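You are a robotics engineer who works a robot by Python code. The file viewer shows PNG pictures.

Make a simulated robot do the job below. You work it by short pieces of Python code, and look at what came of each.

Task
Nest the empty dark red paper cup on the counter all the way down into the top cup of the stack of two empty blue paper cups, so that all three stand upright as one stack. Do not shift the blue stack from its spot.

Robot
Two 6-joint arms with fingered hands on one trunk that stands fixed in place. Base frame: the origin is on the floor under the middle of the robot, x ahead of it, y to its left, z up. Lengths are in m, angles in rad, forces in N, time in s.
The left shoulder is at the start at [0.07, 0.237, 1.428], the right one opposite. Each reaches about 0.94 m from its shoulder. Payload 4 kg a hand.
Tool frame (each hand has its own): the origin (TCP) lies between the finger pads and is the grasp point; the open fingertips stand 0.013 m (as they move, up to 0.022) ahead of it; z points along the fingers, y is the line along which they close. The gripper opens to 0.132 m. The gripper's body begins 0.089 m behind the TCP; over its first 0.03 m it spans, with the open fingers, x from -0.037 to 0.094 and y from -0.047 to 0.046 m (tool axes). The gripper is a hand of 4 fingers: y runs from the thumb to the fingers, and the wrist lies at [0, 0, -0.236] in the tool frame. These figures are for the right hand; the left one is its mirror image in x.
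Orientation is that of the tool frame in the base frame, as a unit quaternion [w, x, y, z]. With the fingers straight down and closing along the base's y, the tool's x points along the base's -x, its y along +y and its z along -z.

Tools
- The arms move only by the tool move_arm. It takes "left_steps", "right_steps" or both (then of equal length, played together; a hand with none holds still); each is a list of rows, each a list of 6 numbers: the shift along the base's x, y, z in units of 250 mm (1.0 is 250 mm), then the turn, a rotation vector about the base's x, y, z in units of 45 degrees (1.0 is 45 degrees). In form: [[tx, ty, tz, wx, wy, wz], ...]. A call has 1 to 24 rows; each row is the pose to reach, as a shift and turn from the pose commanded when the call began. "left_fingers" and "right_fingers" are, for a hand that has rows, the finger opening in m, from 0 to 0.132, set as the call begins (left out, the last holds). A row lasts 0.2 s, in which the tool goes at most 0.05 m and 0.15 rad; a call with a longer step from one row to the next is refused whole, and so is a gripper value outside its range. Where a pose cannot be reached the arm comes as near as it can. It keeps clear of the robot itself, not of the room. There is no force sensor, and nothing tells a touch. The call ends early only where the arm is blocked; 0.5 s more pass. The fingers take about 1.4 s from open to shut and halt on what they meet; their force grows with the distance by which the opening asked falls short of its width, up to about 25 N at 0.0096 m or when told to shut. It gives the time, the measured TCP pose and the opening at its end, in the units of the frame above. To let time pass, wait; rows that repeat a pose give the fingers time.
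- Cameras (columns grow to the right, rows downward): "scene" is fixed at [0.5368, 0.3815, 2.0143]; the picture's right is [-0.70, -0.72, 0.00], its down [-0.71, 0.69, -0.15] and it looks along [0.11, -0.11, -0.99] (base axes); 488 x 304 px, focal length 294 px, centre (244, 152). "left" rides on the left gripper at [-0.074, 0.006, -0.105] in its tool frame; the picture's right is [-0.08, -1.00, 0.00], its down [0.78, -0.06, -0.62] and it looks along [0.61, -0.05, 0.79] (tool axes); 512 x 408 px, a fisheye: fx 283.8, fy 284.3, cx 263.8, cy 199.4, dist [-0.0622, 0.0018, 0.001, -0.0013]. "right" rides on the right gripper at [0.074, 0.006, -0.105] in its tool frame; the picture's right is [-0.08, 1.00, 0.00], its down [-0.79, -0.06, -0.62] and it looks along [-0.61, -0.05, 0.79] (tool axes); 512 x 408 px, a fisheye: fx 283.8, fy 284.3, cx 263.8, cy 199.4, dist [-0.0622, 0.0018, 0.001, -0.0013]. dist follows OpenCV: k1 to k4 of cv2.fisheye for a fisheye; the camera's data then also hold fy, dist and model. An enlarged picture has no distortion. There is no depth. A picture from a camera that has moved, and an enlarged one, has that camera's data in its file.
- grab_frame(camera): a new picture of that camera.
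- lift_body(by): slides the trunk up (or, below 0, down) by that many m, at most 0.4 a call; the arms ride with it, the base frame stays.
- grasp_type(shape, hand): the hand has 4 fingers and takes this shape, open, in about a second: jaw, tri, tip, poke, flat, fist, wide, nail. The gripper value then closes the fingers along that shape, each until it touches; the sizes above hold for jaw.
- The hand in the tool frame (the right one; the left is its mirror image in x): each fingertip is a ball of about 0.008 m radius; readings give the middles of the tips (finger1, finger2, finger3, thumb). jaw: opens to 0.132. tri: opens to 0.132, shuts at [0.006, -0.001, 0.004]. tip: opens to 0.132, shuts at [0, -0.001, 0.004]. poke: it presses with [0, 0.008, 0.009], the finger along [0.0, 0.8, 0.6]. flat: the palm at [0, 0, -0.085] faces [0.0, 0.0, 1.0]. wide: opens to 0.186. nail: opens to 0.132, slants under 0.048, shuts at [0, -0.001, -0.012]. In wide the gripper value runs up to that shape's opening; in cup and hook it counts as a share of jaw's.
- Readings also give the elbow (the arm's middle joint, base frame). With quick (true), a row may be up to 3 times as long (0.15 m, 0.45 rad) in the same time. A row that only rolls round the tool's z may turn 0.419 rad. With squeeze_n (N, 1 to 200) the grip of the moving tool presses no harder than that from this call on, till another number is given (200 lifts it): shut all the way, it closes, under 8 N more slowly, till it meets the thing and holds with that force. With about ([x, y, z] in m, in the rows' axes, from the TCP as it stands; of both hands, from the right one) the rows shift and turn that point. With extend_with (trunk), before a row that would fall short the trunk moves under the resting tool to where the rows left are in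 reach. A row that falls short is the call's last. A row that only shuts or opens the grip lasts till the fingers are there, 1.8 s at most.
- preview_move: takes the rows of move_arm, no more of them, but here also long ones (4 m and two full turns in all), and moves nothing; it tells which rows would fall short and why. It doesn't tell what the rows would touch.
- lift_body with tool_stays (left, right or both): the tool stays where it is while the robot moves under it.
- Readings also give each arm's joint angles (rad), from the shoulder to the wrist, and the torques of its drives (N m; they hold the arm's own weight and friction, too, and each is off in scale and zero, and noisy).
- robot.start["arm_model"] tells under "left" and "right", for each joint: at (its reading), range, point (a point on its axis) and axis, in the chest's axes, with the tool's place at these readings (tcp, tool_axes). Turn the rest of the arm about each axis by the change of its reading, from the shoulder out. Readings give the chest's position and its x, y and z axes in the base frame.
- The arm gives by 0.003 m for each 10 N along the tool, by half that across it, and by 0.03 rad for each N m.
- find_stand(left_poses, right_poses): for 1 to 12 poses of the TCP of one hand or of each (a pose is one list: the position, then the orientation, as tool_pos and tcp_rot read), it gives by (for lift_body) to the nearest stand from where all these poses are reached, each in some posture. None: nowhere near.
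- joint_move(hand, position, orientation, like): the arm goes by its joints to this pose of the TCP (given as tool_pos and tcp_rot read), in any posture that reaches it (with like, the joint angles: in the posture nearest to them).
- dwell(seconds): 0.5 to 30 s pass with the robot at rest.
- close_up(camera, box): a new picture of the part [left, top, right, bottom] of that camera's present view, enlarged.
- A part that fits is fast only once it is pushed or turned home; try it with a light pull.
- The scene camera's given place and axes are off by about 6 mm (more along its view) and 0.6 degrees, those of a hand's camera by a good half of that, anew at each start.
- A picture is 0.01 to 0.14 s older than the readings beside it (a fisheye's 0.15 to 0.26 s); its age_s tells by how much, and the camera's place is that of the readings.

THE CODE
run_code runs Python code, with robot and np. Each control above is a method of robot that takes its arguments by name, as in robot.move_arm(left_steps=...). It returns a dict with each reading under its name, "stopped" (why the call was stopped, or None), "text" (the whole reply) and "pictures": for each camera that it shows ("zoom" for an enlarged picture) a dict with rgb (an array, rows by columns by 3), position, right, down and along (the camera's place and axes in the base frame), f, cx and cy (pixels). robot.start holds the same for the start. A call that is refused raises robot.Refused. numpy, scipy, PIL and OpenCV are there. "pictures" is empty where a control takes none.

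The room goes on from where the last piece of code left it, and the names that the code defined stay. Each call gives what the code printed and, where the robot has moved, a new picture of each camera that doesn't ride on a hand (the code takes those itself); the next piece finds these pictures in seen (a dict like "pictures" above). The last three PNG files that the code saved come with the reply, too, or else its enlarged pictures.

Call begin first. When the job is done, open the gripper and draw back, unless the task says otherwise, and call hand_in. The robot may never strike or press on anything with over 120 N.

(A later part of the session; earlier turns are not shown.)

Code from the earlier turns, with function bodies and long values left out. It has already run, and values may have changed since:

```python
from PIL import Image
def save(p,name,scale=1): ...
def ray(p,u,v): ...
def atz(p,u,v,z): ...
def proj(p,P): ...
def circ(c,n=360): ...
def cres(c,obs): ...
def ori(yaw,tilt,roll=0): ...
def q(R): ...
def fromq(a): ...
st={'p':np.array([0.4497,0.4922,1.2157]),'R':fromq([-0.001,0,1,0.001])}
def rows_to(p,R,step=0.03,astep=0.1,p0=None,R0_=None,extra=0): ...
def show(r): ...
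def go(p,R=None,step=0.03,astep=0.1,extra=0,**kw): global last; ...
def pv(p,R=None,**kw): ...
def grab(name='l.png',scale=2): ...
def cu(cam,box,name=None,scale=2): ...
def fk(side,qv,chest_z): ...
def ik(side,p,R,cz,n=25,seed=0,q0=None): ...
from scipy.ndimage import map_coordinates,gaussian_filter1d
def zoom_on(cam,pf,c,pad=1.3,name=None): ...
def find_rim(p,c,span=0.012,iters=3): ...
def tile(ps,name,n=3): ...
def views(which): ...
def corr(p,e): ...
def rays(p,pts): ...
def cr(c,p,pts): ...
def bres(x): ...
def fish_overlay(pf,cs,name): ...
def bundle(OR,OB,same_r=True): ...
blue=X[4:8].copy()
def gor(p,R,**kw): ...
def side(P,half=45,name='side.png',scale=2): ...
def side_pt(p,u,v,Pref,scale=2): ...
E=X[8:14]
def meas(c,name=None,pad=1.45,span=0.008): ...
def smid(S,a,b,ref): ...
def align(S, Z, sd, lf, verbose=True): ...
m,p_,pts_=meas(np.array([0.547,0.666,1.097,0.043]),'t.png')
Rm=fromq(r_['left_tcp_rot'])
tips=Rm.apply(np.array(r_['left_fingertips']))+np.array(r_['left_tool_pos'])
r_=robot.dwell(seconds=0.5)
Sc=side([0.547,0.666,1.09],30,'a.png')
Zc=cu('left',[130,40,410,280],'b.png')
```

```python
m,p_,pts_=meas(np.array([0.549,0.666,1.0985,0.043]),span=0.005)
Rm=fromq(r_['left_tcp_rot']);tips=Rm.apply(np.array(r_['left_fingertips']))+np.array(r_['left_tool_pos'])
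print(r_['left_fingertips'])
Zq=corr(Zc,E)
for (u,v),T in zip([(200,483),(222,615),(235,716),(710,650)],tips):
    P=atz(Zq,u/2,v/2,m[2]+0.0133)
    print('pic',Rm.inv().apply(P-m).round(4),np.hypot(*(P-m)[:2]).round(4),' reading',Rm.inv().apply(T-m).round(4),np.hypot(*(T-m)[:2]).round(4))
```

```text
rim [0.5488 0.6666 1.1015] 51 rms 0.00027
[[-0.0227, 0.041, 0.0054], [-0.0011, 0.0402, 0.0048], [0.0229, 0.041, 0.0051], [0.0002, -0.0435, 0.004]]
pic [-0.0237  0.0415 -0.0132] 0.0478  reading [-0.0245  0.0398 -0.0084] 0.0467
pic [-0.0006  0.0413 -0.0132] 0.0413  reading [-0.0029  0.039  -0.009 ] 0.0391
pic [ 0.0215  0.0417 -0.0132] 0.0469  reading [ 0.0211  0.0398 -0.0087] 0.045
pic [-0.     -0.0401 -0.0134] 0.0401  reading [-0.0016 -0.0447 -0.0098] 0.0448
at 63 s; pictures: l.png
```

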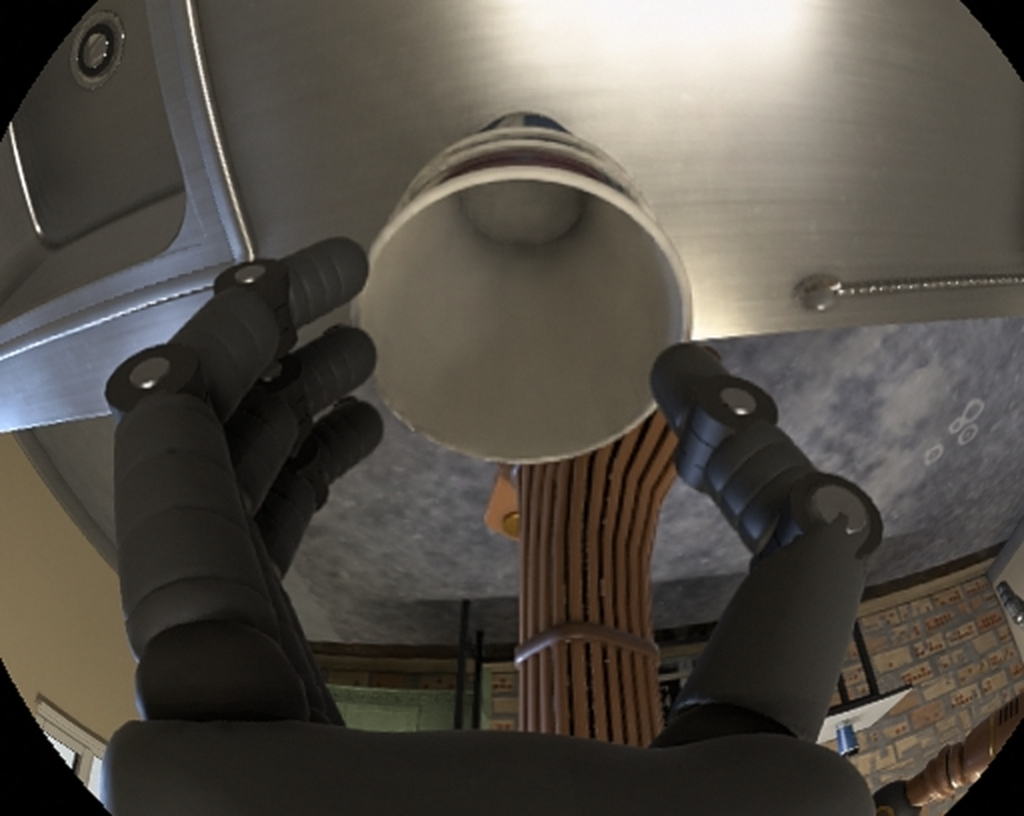

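```python
from scipy.signal import find_peaks
def rims(S,c=(0.5515,0.6668),angs=(-35,-20,-5)):
    g=S['rgb'].astype(float)[:,:,1]
    v=np.array(S['position'][:2])-c;a0=np.arctan2(v[1],v[0]);zs=np.arange(1.03,1.108,0.0001);res=[]
    for a in angs:
        prs=[]
        for da in (-3,-1.5,0,1.5,3):
            t=a0+np.radians(a+da)
            uv=proj(S,np.stack([np.full(len(zs),c[0]+0.0435*np.cos(t)),np.full(len(zs),c[1]+0.0435*np.sin(t)),zs],1))
            prs.append(map_coordinates(g,[uv[:,1]-.5,uv[:,0]-.5],order=1))
        pr=np.mean(prs,0);d=gaussian_filter1d(pr,4,order=1)
        pk,_=find_peaks(d,height=0.3*d.max(),distance=60);res.append(zs[pk].round(4).tolist())
    return res
print(rims(Sc))
ims=[]
def press(z):
    global r_,Sc
    r_=go([0.5512,0.6674,z],step=0.002);r_=robot.dwell(seconds=0.5)
    Sc=side([0.547,0.666,1.09],30,'a.png');ims.append(Sc['rgb'][::-1,::-1])
    print('  dwell pos',r_['left_tool_pos'],r_['left_joint torques'],r_['left_fingertips']);print('  rims',rims(Sc))
press(1.109);press(1.105)
Image.fromarray(np.hstack(ims)).save('a.png');grab()
```

```text
[[1.0448, 1.0654, 1.096], [1.0452, 1.0656, 1.096], [1.0451, 1.0657, 1.0963]]
t 63.9 stopped None pos [0.5526, 0.6675, 1.1117] err [0.0014 0.0001 0.0027] rot err [ 0.004 -0.001 -0.   ] w 0.0656
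  joints [0.738, 0.82, 0.0, 0.932, 0.586, -1.81, 1.681] tq [15.41, 11.17, -0.09, 5.82, 0.14, 0.04, -0.06] elbow [0.2597, 0.498, 1.2908] chest [0.0005, 0.0005, 1.4516]
  dwell pos [0.5513, 0.6666, 1.1114] [15.36, 12.69, 0.02, 6.5, 0.07, 0.12, -0.04] [[-0.0227, 0.041, 0.0054], [-0.0011, 0.0402, 0.0048], [0.0229, 0.041, 0.0051], [-0.0002, -0.0418, 0.0041]]
  rims [[1.0449, 1.0712, 1.0998], [1.045, 1.0714, 1.0996], [1.0454, 1.0714, 1.0995]]
t 67.6 stopped None pos [0.5509, 0.6662, 1.1061] err [-0.0003 -0.0012  0.0011] rot err [ 0.002  0.001 -0.   ] w 0.0655
  joints [0.728, 0.819, 0.0, 0.932, 0.593, -1.803, 1.682] tq [16.4, 13.07, -0.09, 7.33, 0.07, 0.2, -0.02] elbow [0.2538, 0.5005, 1.288] chest [0.0003, 0.0009, 1.4515]
  dwell pos [0.5517, 0.6664, 1.1052] [16.99, 13.83, -0.59, 7.56, 0.02, 0.04, 0.0] [[-0.0227, 0.041, 0.0054], [-0.0011, 0.0402, 0.0048], [0.0229, 0.041, 0.0051], [-0.0001, -0.0427, 0.0041]]
  rims [[1.0443, 1.0722, 1.1007], [1.0446, 1.0722, 1.1003], [1.045, 1.0722, 1.0999]]
at 68 s; pictures: scene, a.png, l.png
```

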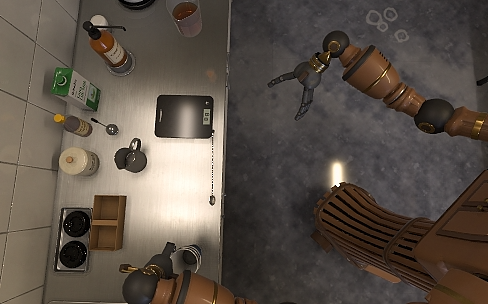

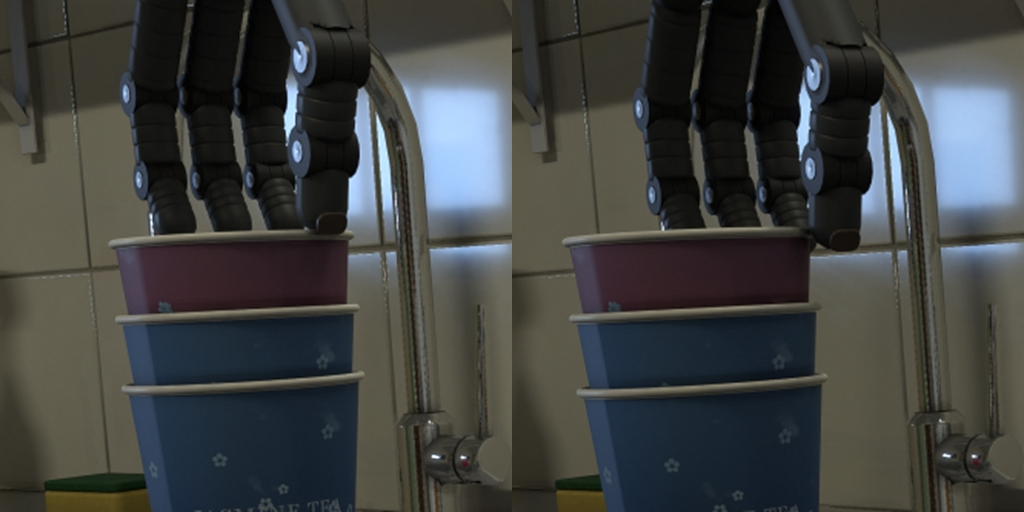

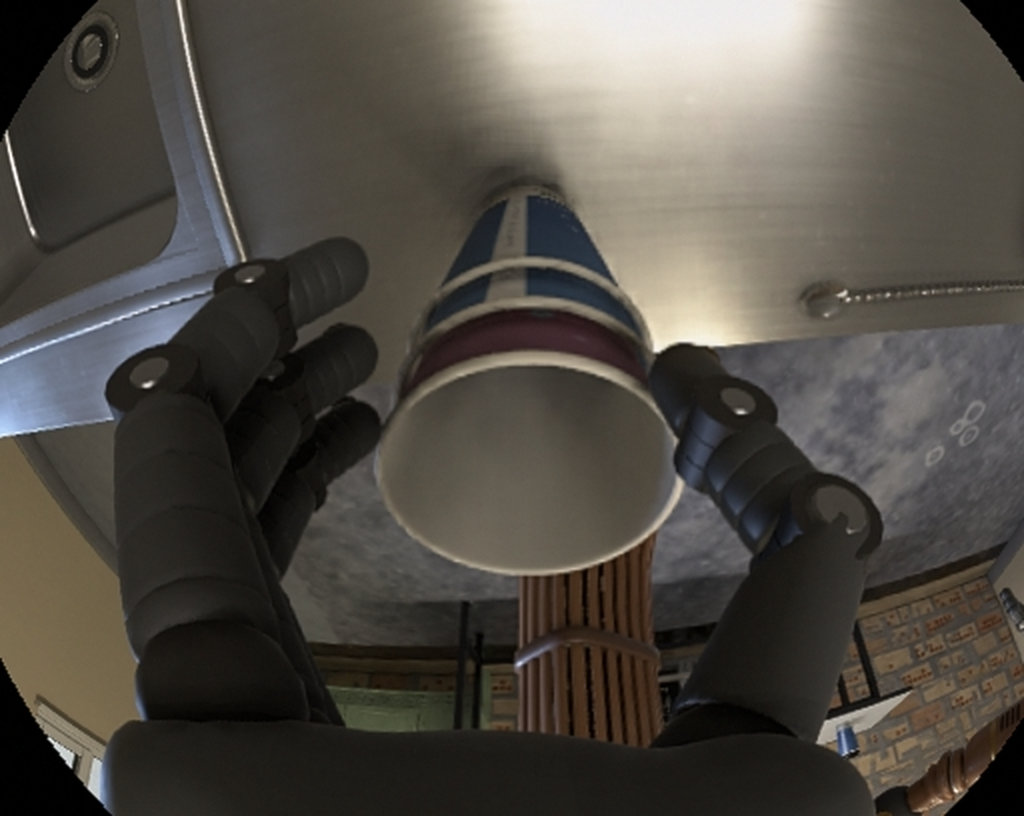

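```python
Sw=side([0.53,0.65,1.01],55,'a.png');Lc=grab();Zs=cu('scene',[140,225,230,290],'b.png')
```

```text
at 68 s; pictures: a.png, l.png, b.png
```

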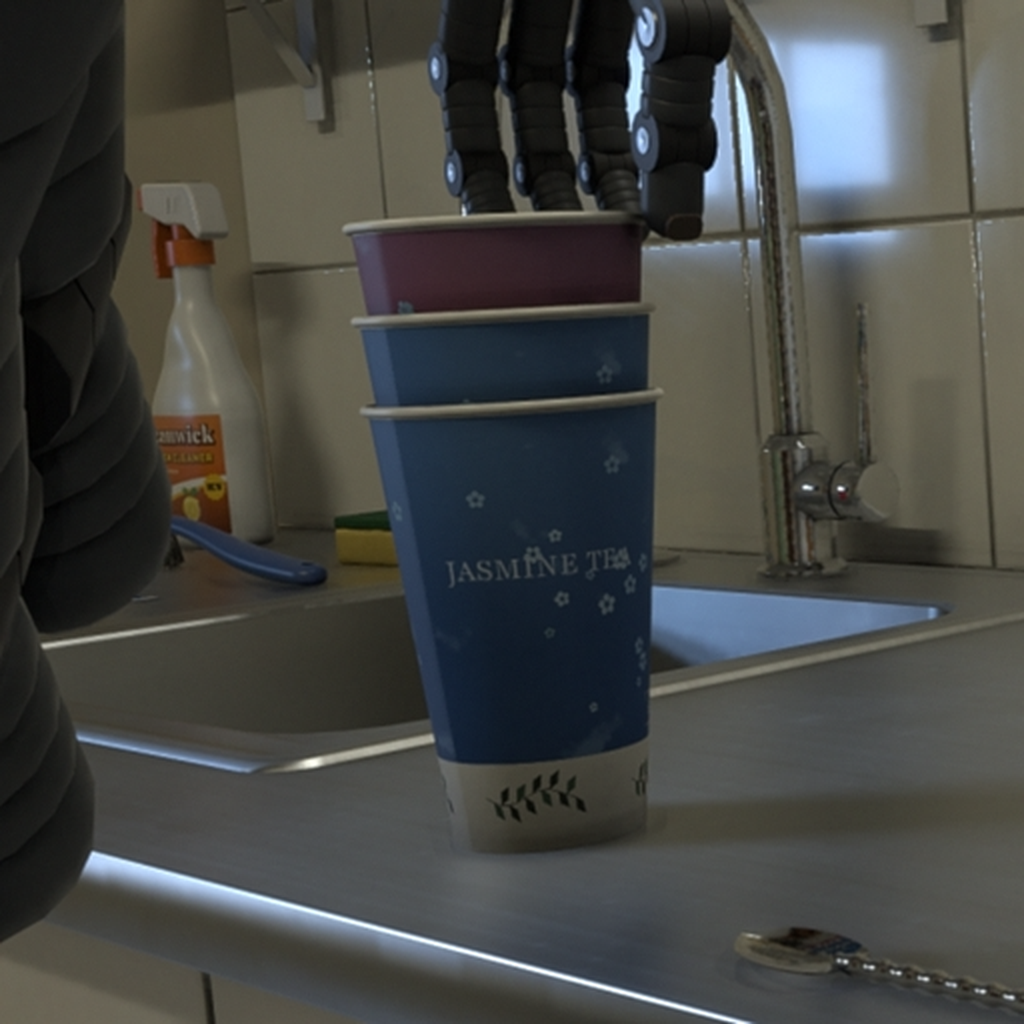

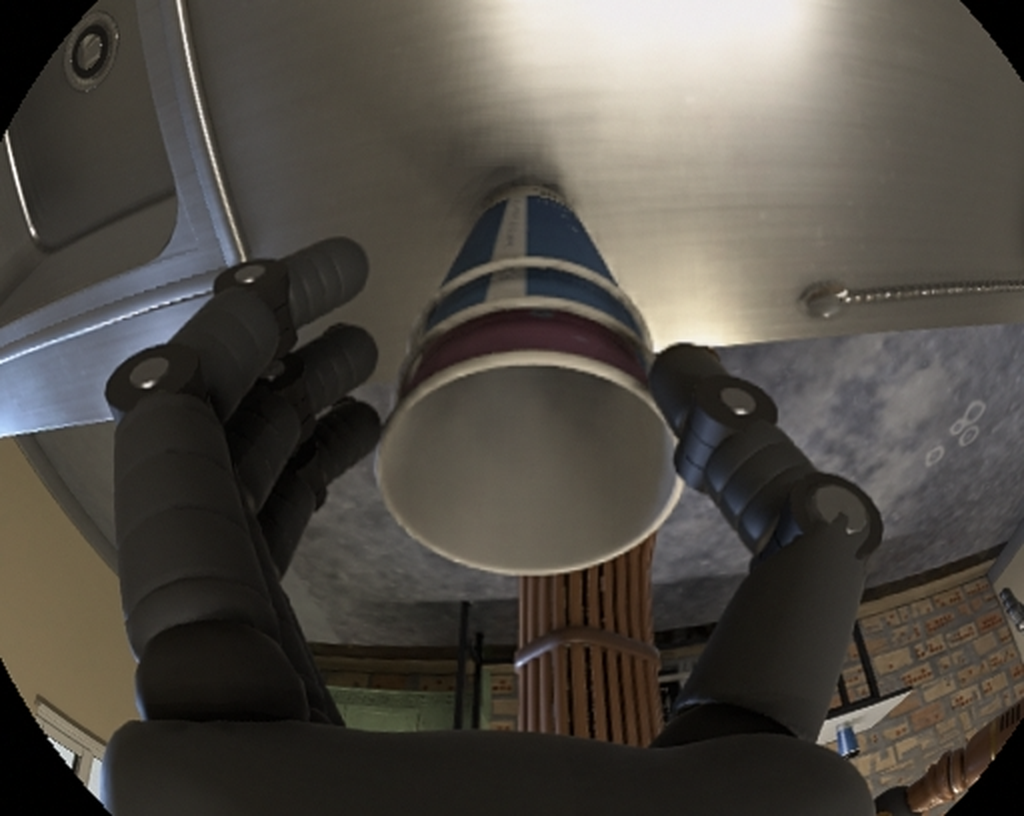

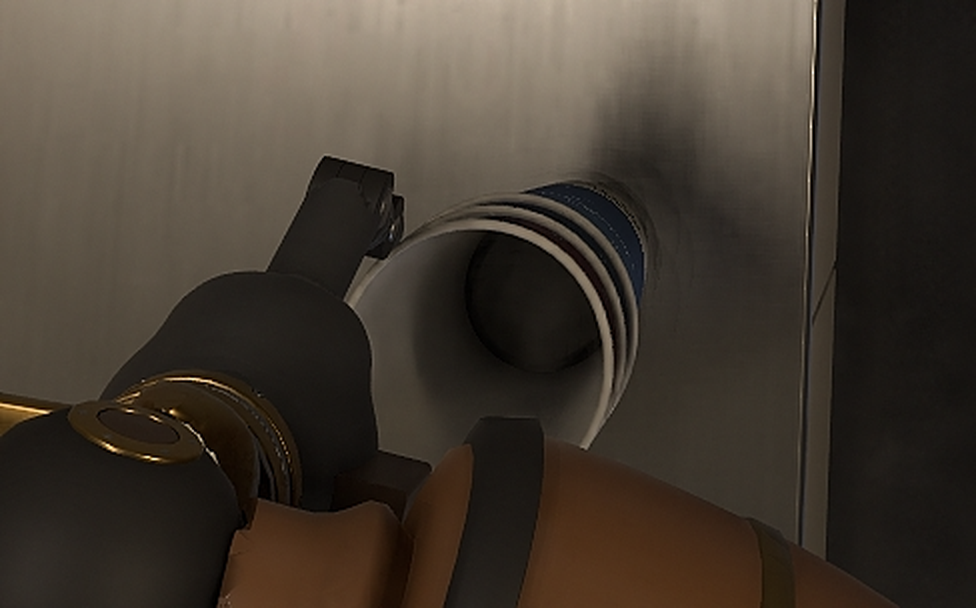

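```python
r_=go(st['p'],left_fingers=0.125,extra=3)
r_=go([0.551,0.667,1.15],step=0.012)
r_=go([0.515,0.643,1.15],ori(33,5),step=0.015);r_=robot.dwell(seconds=1.0)
m,p_,pts_=meas(np.array([0.513,0.640,1.10,0.043]),'t.png',span=0.012)
Sw=side([0.53,0.65,1.01],55,'a.png')
```

```text
t 69.8 stopped None pos [0.5517, 0.6664, 1.1053] err [ 0.0005 -0.001   0.0003] rot err [ 0.002  0.001 -0.   ] w 0.1264
  joints [0.728, 0.819, 0.0, 0.93, 0.592, -1.801, 1.681] tq [16.8, 13.28, -0.37, 7.32, 0.0, 0.05, 0.02] elbow [0.2579, 0.4978, 1.2883] chest [0.0003, 0.0009, 1.4516]
t 71.6 stopped None pos [0.55, 0.6653, 1.1503] err [-0.001  -0.0017  0.0003] rot err [ 0.002  0.001 -0.   ] w 0.1259
  joints [0.777, 0.841, 0.0, 0.981, 0.593, -1.894, 1.693] tq [16.93, 13.49, -0.15, 7.9, -0.02, 0.15, 0.03] elbow [0.2601, 0.5049, 1.3044] chest [0.0003, 0.0008, 1.4516]
t 72.7 stopped None pos [0.5149, 0.6413, 1.1495] err [-0.0001 -0.0017 -0.0005] rot err [0.005 0.001 0.003] w 0.1259
  joints [0.442, 1.018, 0.0, 1.356, 0.908, -1.81, 1.944] tq [13.24, 16.99, -0.55, 5.1, 0.02, 0.08, -0.14] elbow [0.1794, 0.54, 1.2934] chest [-0.0001, 0.0008, 1.4516]
rim [0.518  0.6388 1.1034] 71 rms 0.00017
at 74 s; pictures: scene, l.png, t.png, a.png
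```

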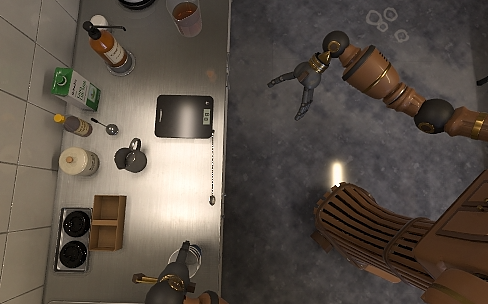

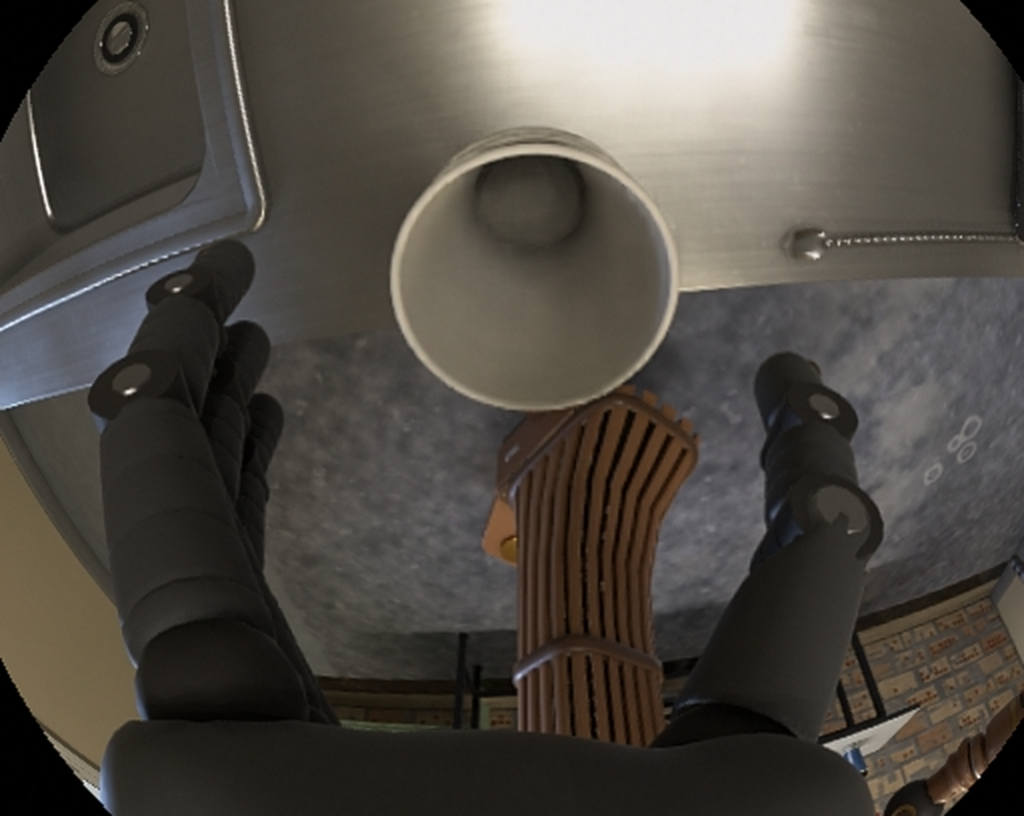

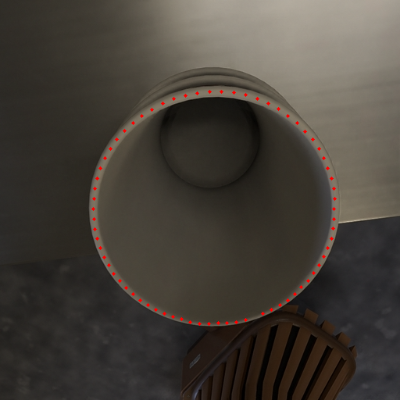

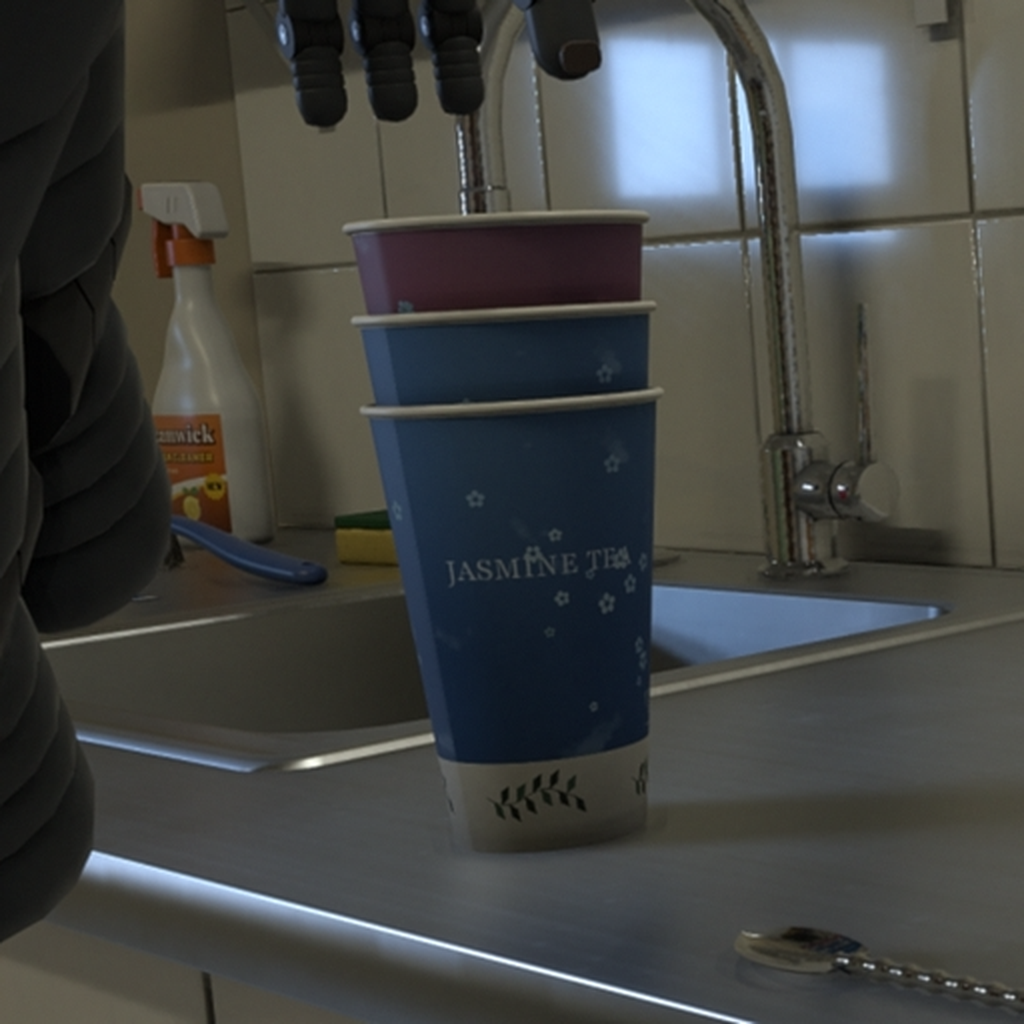

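```python
for a,b in [((343,229),(649,217)),((351,321),(655,306)),((360,411),(663,393)),((455,838),(647,826))]: print(smid(Sw,a,b,[0.52,0.64,1.0]).round(4))
ty=ori(33,0).apply([0,1,0])
cs=np.array([0.520,0.640,0])
tgt=cs-0.002*ty+[0,0.001,0]
print(tgt)
pv([tgt[0],tgt[1],1.125],ori(33,0))
r_=go([tgt[0],tgt[1],1.14],ori(33,0),left_fingers=0.046,squeeze_n=200,extra=6)
r_=go([tgt[0],tgt[1],1.118],step=0.006);r_=robot.dwell(seconds=0.5);show(r_);print(r_['left_fingertips'])
Sc=side([0.52,0.64,1.09],30,'a.png');Lc=grab();Zc=cu('left',[130,40,410,280],'b.png')
print(rims(Sc,(0.5215,0.640)))
```

```text
[0.522  0.6404 1.0999]
[0.5216 0.6403 1.0725]
[0.5217 0.6404 1.0455]
[0.5212 0.6402 0.9104]
[0.52108928 0.63932266 0.        ]
every row is in reach
left fingertips at the last pose, as now bent (base frame): [[0.502, 0.709, 1.119], [0.483, 0.697, 1.119], [0.464, 0.684, 1.12], [0.56, 0.578, 1.121]]
t 75.6 stopped None pos [0.5211, 0.6369, 1.1412] err [ 0.     -0.0024  0.0012] rot err [-0.001  0.004  0.002] w 0.0477
  joints [0.562, 0.922, 0.0, 1.227, 0.794, -1.909, 1.859] tq [15.0, 15.54, -0.71, 6.32, -0.03, 0.06, 0.0] elbow [0.2121, 0.5232, 1.2836] chest [0.0004, 0.0009, 1.4516]
t 76.9 stopped None pos [0.522, 0.6368, 1.1186] err [ 0.0009 -0.0025  0.0006] rot err [-0.001  0.004 -0.   ] w 0.0462
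  joints [0.534, 0.906, 0.0, 1.208, 0.785, -1.866, 1.852] tq [15.42, 15.72, -0.32, 6.63, -0.02, 0.12, -0.01] elbow [0.2129, 0.5183, 1.2765] chest [0.0003, 0.001, 1.4516]
t 77.4 stopped None pos [0.5222, 0.6368, 1.1188] err [ 0.0011 -0.0025  0.0008] rot err [ 0.  0. -0.] w 0.0462
  joints [0.534, 0.906, 0.0, 1.208, 0.785, -1.866, 1.852] tq [14.72, 16.07, -0.1, 6.48, 0.05, 0.07, 0.02] elbow [0.2129, 0.5183, 1.2765] chest [0.0004, 0.001, 1.4516]
[[-0.0234, 0.0311, 0.0051], [-0.0001, 0.031, 0.0044], [0.0234, 0.031, 0.0052], [-0.0006, -0.0311, 0.0035]]
[[1.0449, 1.0715, 1.0988], [1.0451, 1.0716, 1.0989], [1.0452, 1.072, 1.0991]]
at 77 s; pictures: scene, a.png, l.png, b.png
```

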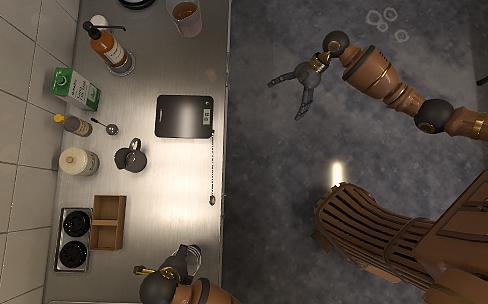

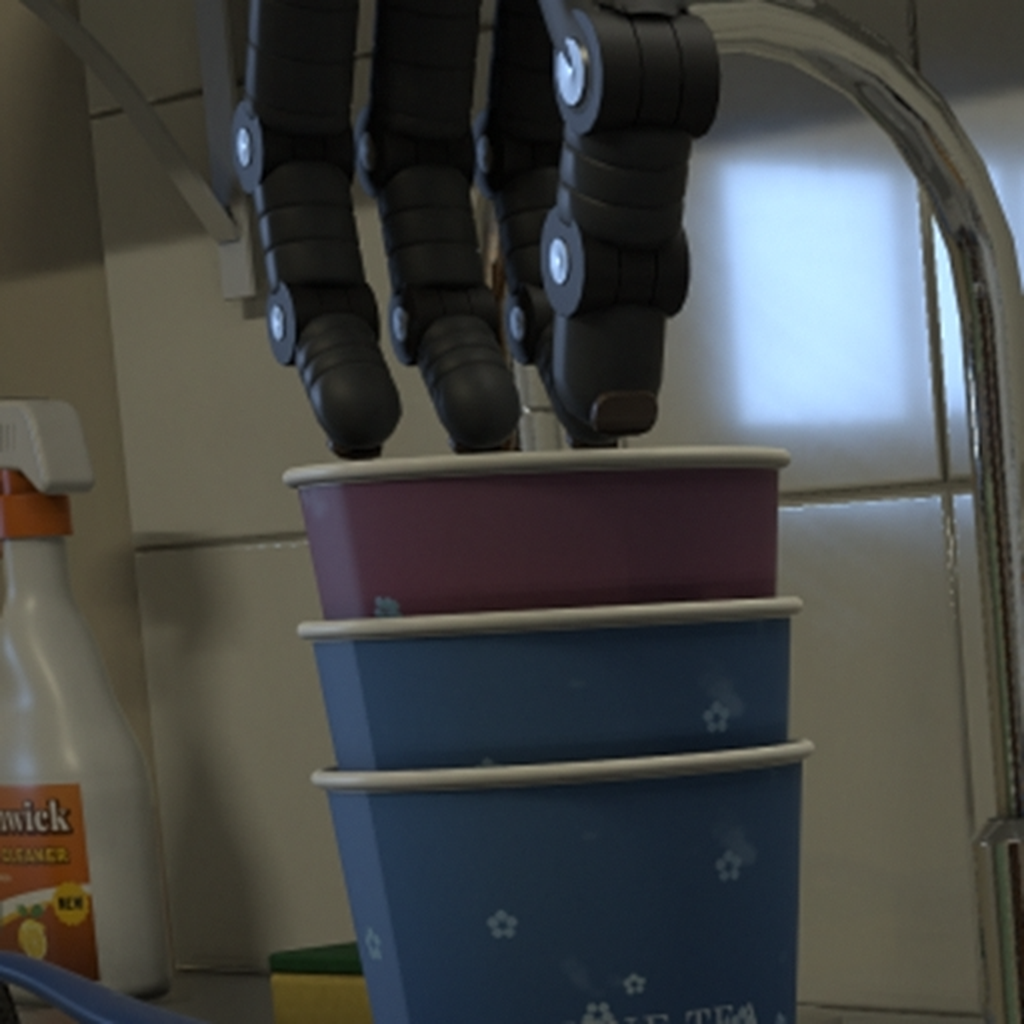

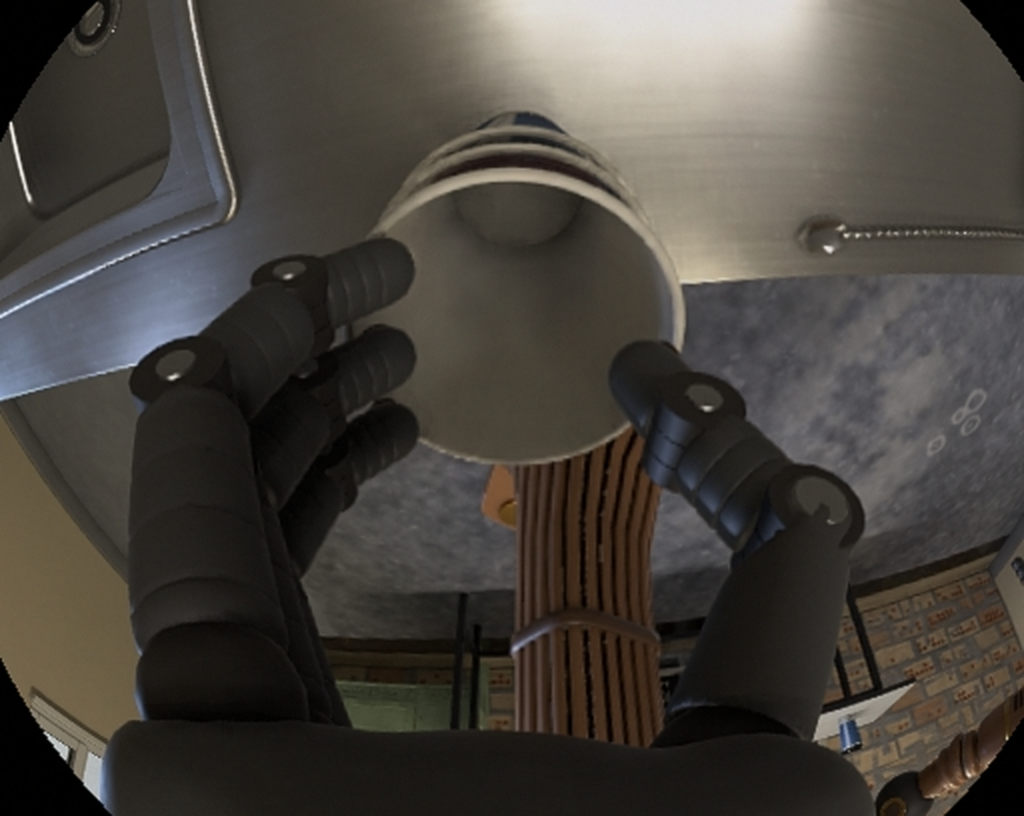

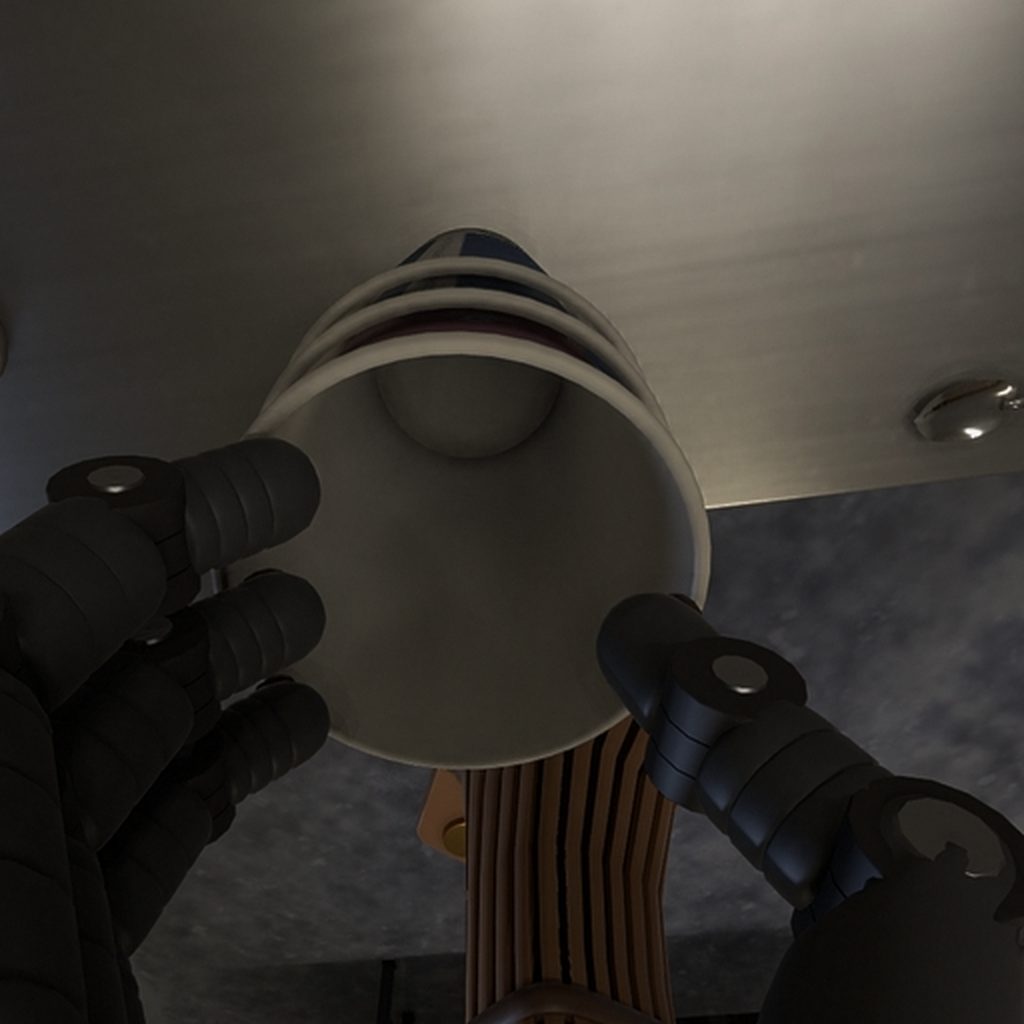

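```python
tgt=np.array([0.5208,0.6395,0])
r_=go([tgt[0],tgt[1],1.118],left_fingers=0.035,extra=3)
ims=[];ims2=[]
def press(z,c=(0.5215,0.640),dw=0.5):
    global r_,Sc
    n=max(1,int(np.ceil(abs(z-st['p'][2])/0.0015)))
    d=(np.array([tgt[0],tgt[1],z])-st['p'])/0.25
    r_=robot.move_arm(left_steps=[list(map(float,np.r_[d*i/n,0,0,0])) for i in range(1,n+1)]);st['p']=np.array([tgt[0],tgt[1],z])
    if dw: r_=robot.dwell(seconds=dw)
    u,v=proj(RFn,np.array([c[0],c[1],1.075]))[0]
    Sc=cu('right',[u-30,v-30,u+30,v+30]);ims.append(Sc['rgb'][::-1,::-1])
    print(z,'t',r_['clock'],r_['stopped'],'pos',r_['left_tool_pos'],'tq',r_['left_joint torques'],'w',r_['left_gripper_width']);print('  rims',rims(Sc,c))
RFn=robot.grab_frame(camera='right')['pictures']['right']
press(1.111);press(1.107)
Image.fromarray(np.hstack(ims)).save('a.png');grab();print(r_['left_fingertips'])
```

```text
t 78.8 stopped None pos [0.5221, 0.6369, 1.1189] err [ 0.0013 -0.0026  0.0009] rot err [-0.001  0.002 -0.   ] w 0.0346
  joints [0.536, 0.906, 0.0, 1.208, 0.785, -1.866, 1.852] tq [14.7, 15.5, 0.17, 6.45, 0.02, 0.09, -0.05] elbow [0.2129, 0.5183, 1.2765] chest [0.0003, 0.0009, 1.4516]
1.111 t 80.7 None pos [0.5216, 0.6373, 1.1109] tq [14.44, 16.16, -0.68, 6.13, -0.06, 0.12, -0.02] w 0.0347
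  rims [[1.0454, 1.0721, 1.0993], [1.0457, 1.0723, 1.0995], [1.0457, 1.0725, 1.0998]]
1.107 t 82.1 None pos [0.5208, 0.6389, 1.1066] tq [14.8, 16.16, -0.69, 6.0, 0.05, 0.08, 0.0] w 0.0347
  rims [[1.046, 1.0727, 1.0998], [1.0463, 1.073, 1.1001], [1.0467, 1.0733, 1.1004]]
[[-0.0229, 0.0252, 0.0053], [-0.0002, 0.0252, 0.0046], [0.0238, 0.026, 0.0049], [-0.0009, -0.0268, 0.0048]]
at 82 s; pictures: scene, a.png, l.png
```

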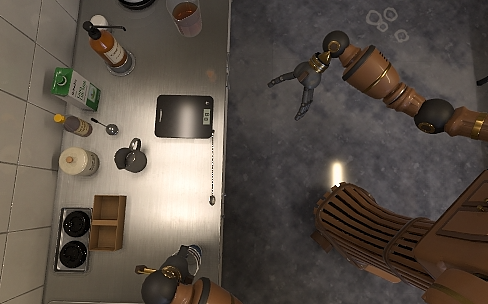

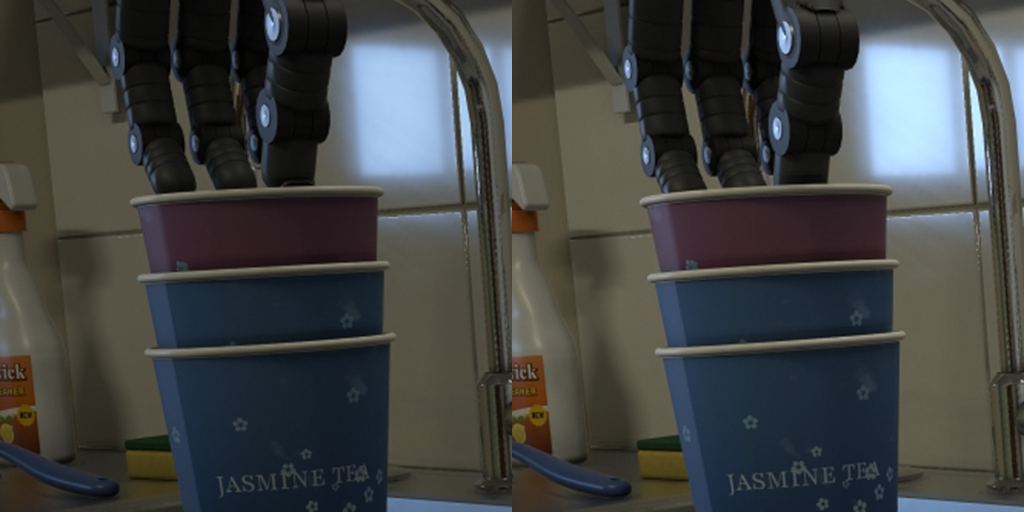

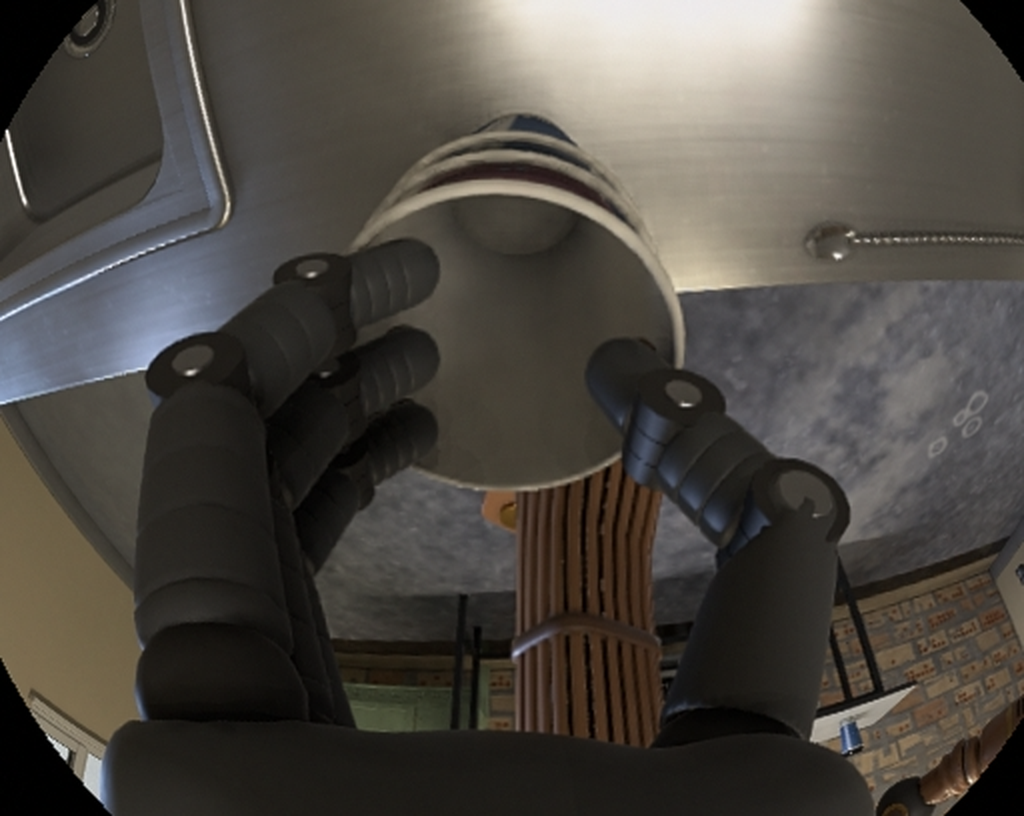

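```python
tgt=tgt-0.0022*ty
ims=[]
press(1.105);press(1.103)
Image.fromarray(np.hstack(ims)).save('a.png');grab();print(r_['left_fingertips'])
```

```text
1.105 t 83.3 None pos [0.5233, 0.6362, 1.1051] tq [14.84, 15.77, -0.56, 6.33, -0.01, 0.1, -0.05] w 0.0346
  rims [[1.0454, 1.072, 1.0989], [1.0457, 1.0722, 1.099], [1.0458, 1.0725, 1.0993]]
1.103 t 84.9 None pos [0.5226, 0.6361, 1.1027] tq [14.17, 15.33, -0.26, 6.52, 0.0, 0.1, -0.01] w 0.0346
  rims [[1.0466, 1.0728, 1.0997], [1.0472, 1.0733, 1.1001], [1.0473, 1.0738, 1.1006]]
[[-0.0229, 0.0252, 0.0053], [-0.0002, 0.0252, 0.0046], [0.0235, 0.0262, 0.0049], [-0.0009, -0.0268, 0.0048]]
at 86 s; pictures: scene, a.png, l.png
```

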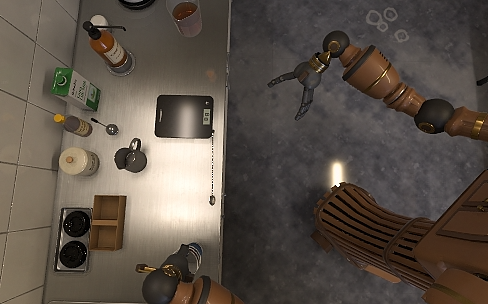

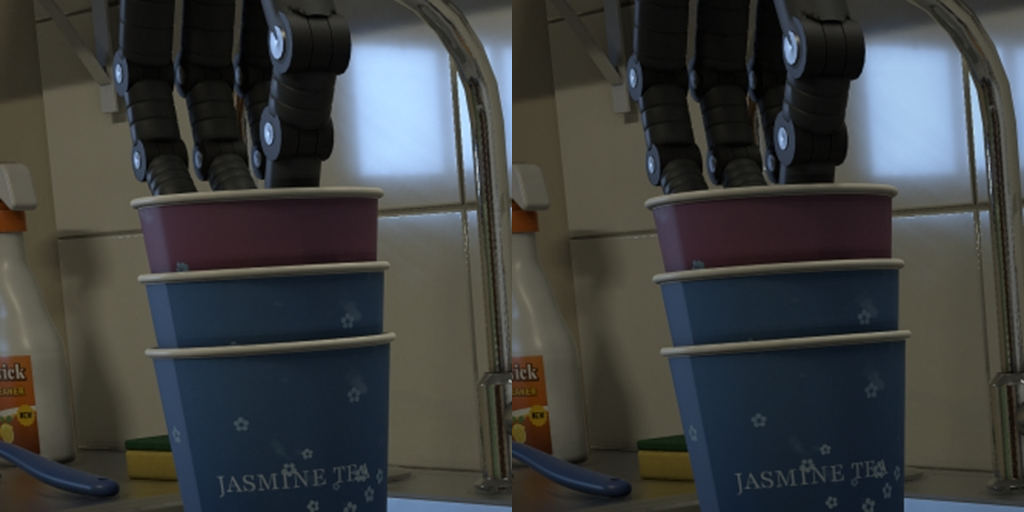

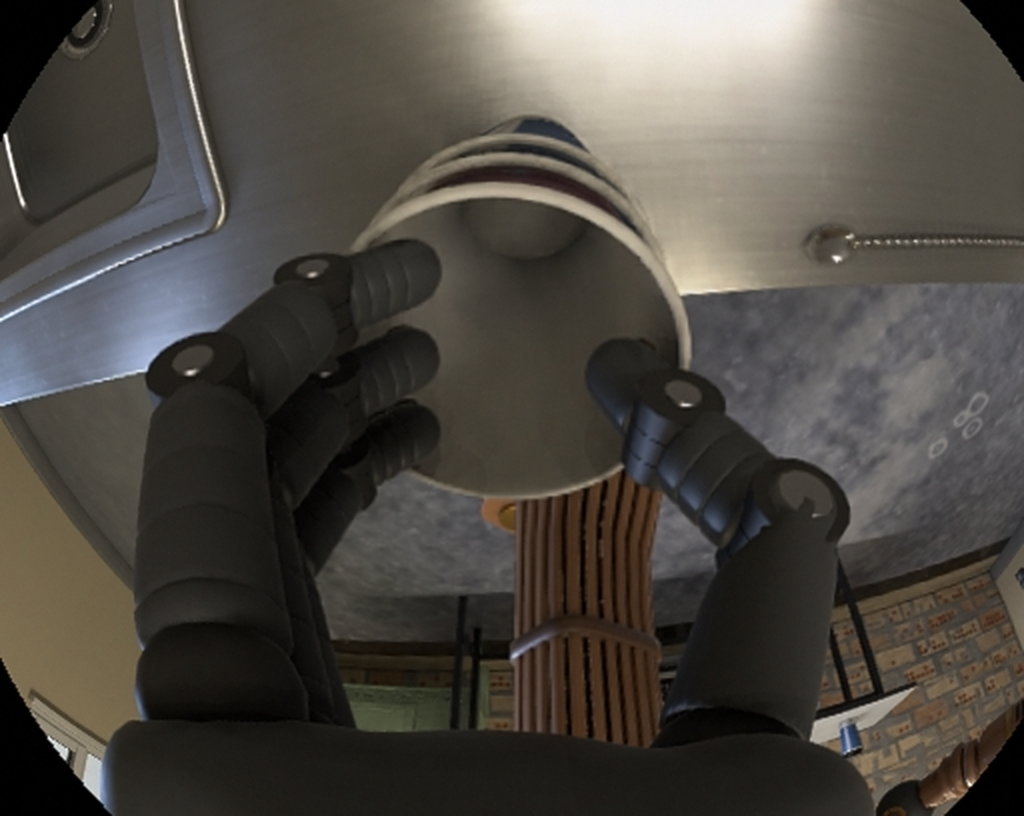

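```python
Sw=side([0.53,0.65,1.01],55,'a.png');Zc=cu('left',[130,40,410,280],'b.png');Zs=cu('scene',[155,230,215,280],'c.png')
```

```text
at 86 s; pictures: a.png, b.png, c.png
```

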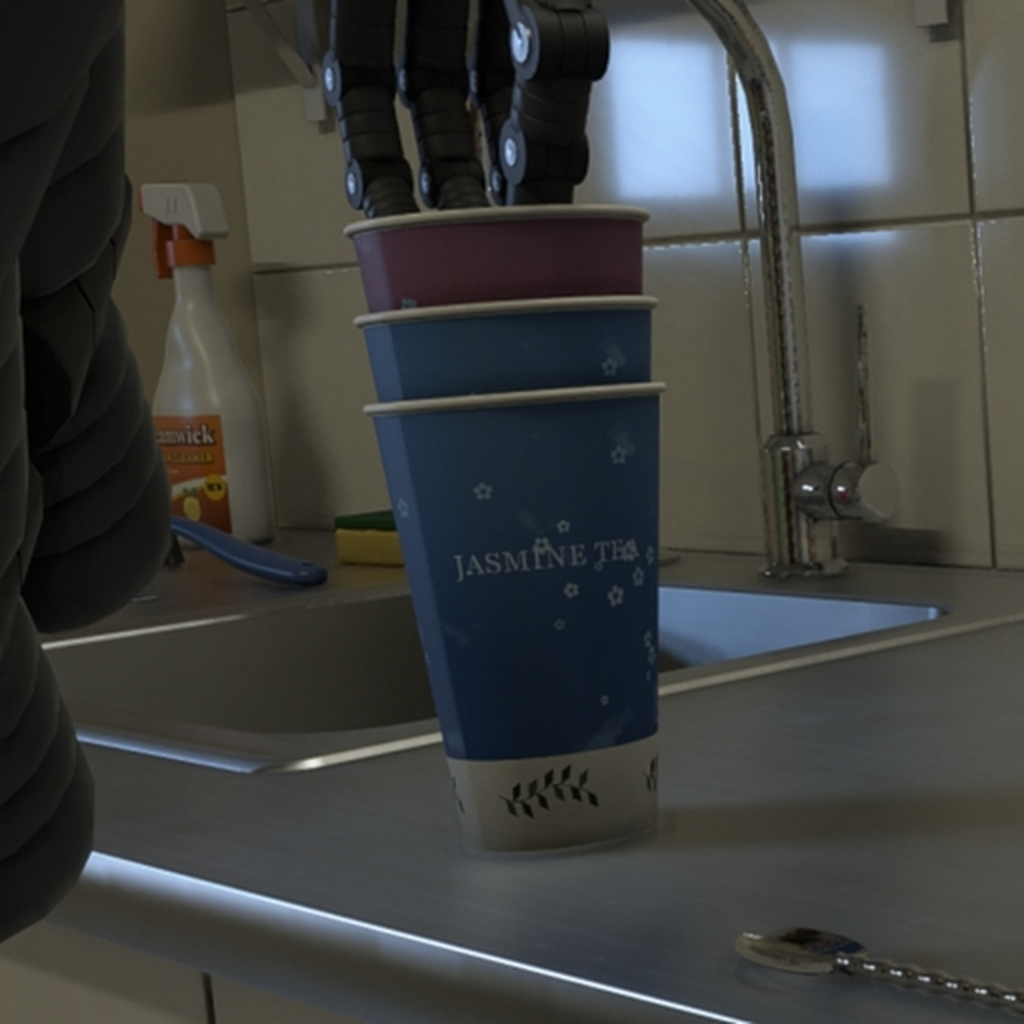

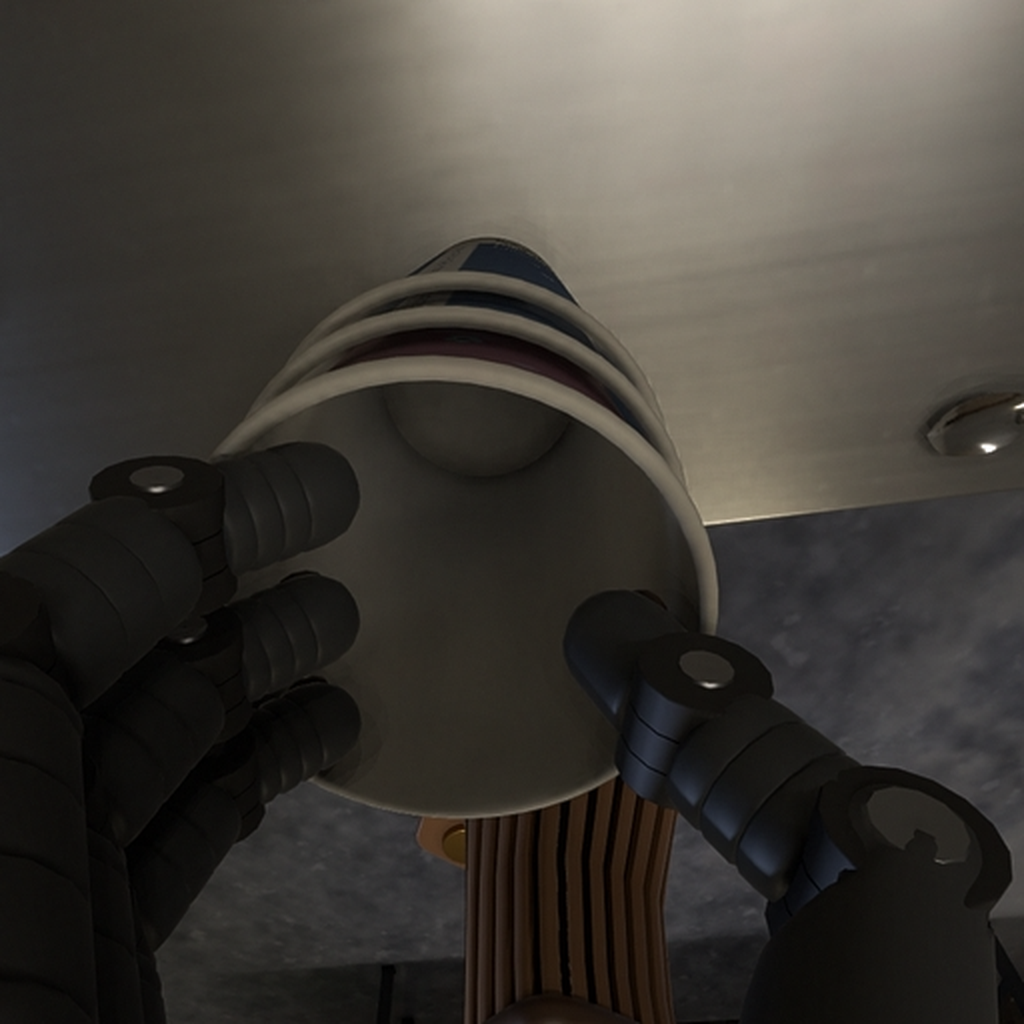

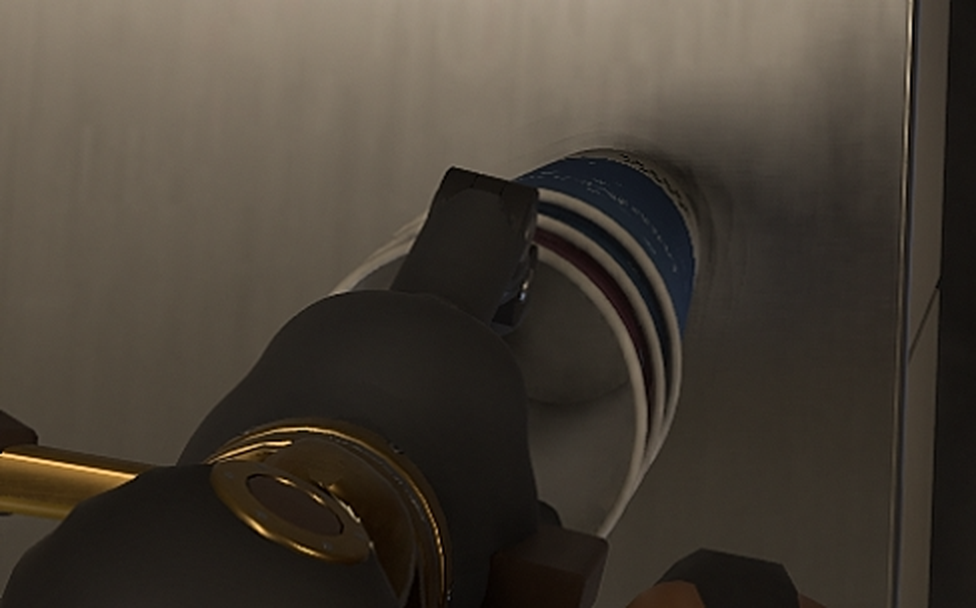

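```python
tgt=tgt-0.0065*ty
c2=tuple(np.array([0.5215,0.640])-0.007*ty[:2])
r_=go([tgt[0],tgt[1],1.103],step=0.002)
ims=[]
press(1.103,c2);press(1.101,c2)
Image.fromarray(np.hstack(ims)).save('a.png');grab();print(r_['left_fingertips'])
Sw=side([0.53,0.65,1.01],55,'b.png')
```

```text
t 87.1 stopped None pos [0.5256, 0.6309, 1.1046] err [ 0.0001 -0.0013  0.0016] rot err [0.001 0.002 0.002] w 0.0346
  joints [0.525, 0.88, 0.0, 1.204, 0.763, -1.847, 1.855] tq [14.54, 15.34, 0.05, 6.17, 0.05, 0.02, 0.05] elbow [0.2099, 0.5144, 1.2715] chest [0.0001, 0.0007, 1.4516]
1.103 t 87.9 None pos [0.5258, 0.631, 1.1047] tq [14.45, 15.45, -0.17, 6.33, 0.05, 0.11, -0.03] w 0.0346
  rims [[1.0475, 1.0738, 1.1006], [1.0482, 1.0744, 1.1013], [1.0487, 1.075, 1.1018]]
1.101 t 90.0 None pos [0.526, 0.63, 1.1031] tq [13.59, 14.71, -0.41, 6.06, 0.1, 0.13, -0.02] w 0.0342
  rims [[1.0482, 1.0743, 1.1011], [1.0491, 1.0751, 1.1018], [1.0498, 1.0758, 1.1024]]
[[-0.0236, 0.0238, 0.0047], [-0.0002, 0.0252, 0.0046], [0.0235, 0.0262, 0.0049], [-0.0004, -0.0265, 0.0033]]
at 95 s; pictures: scene, a.png, l.png, b.png
```

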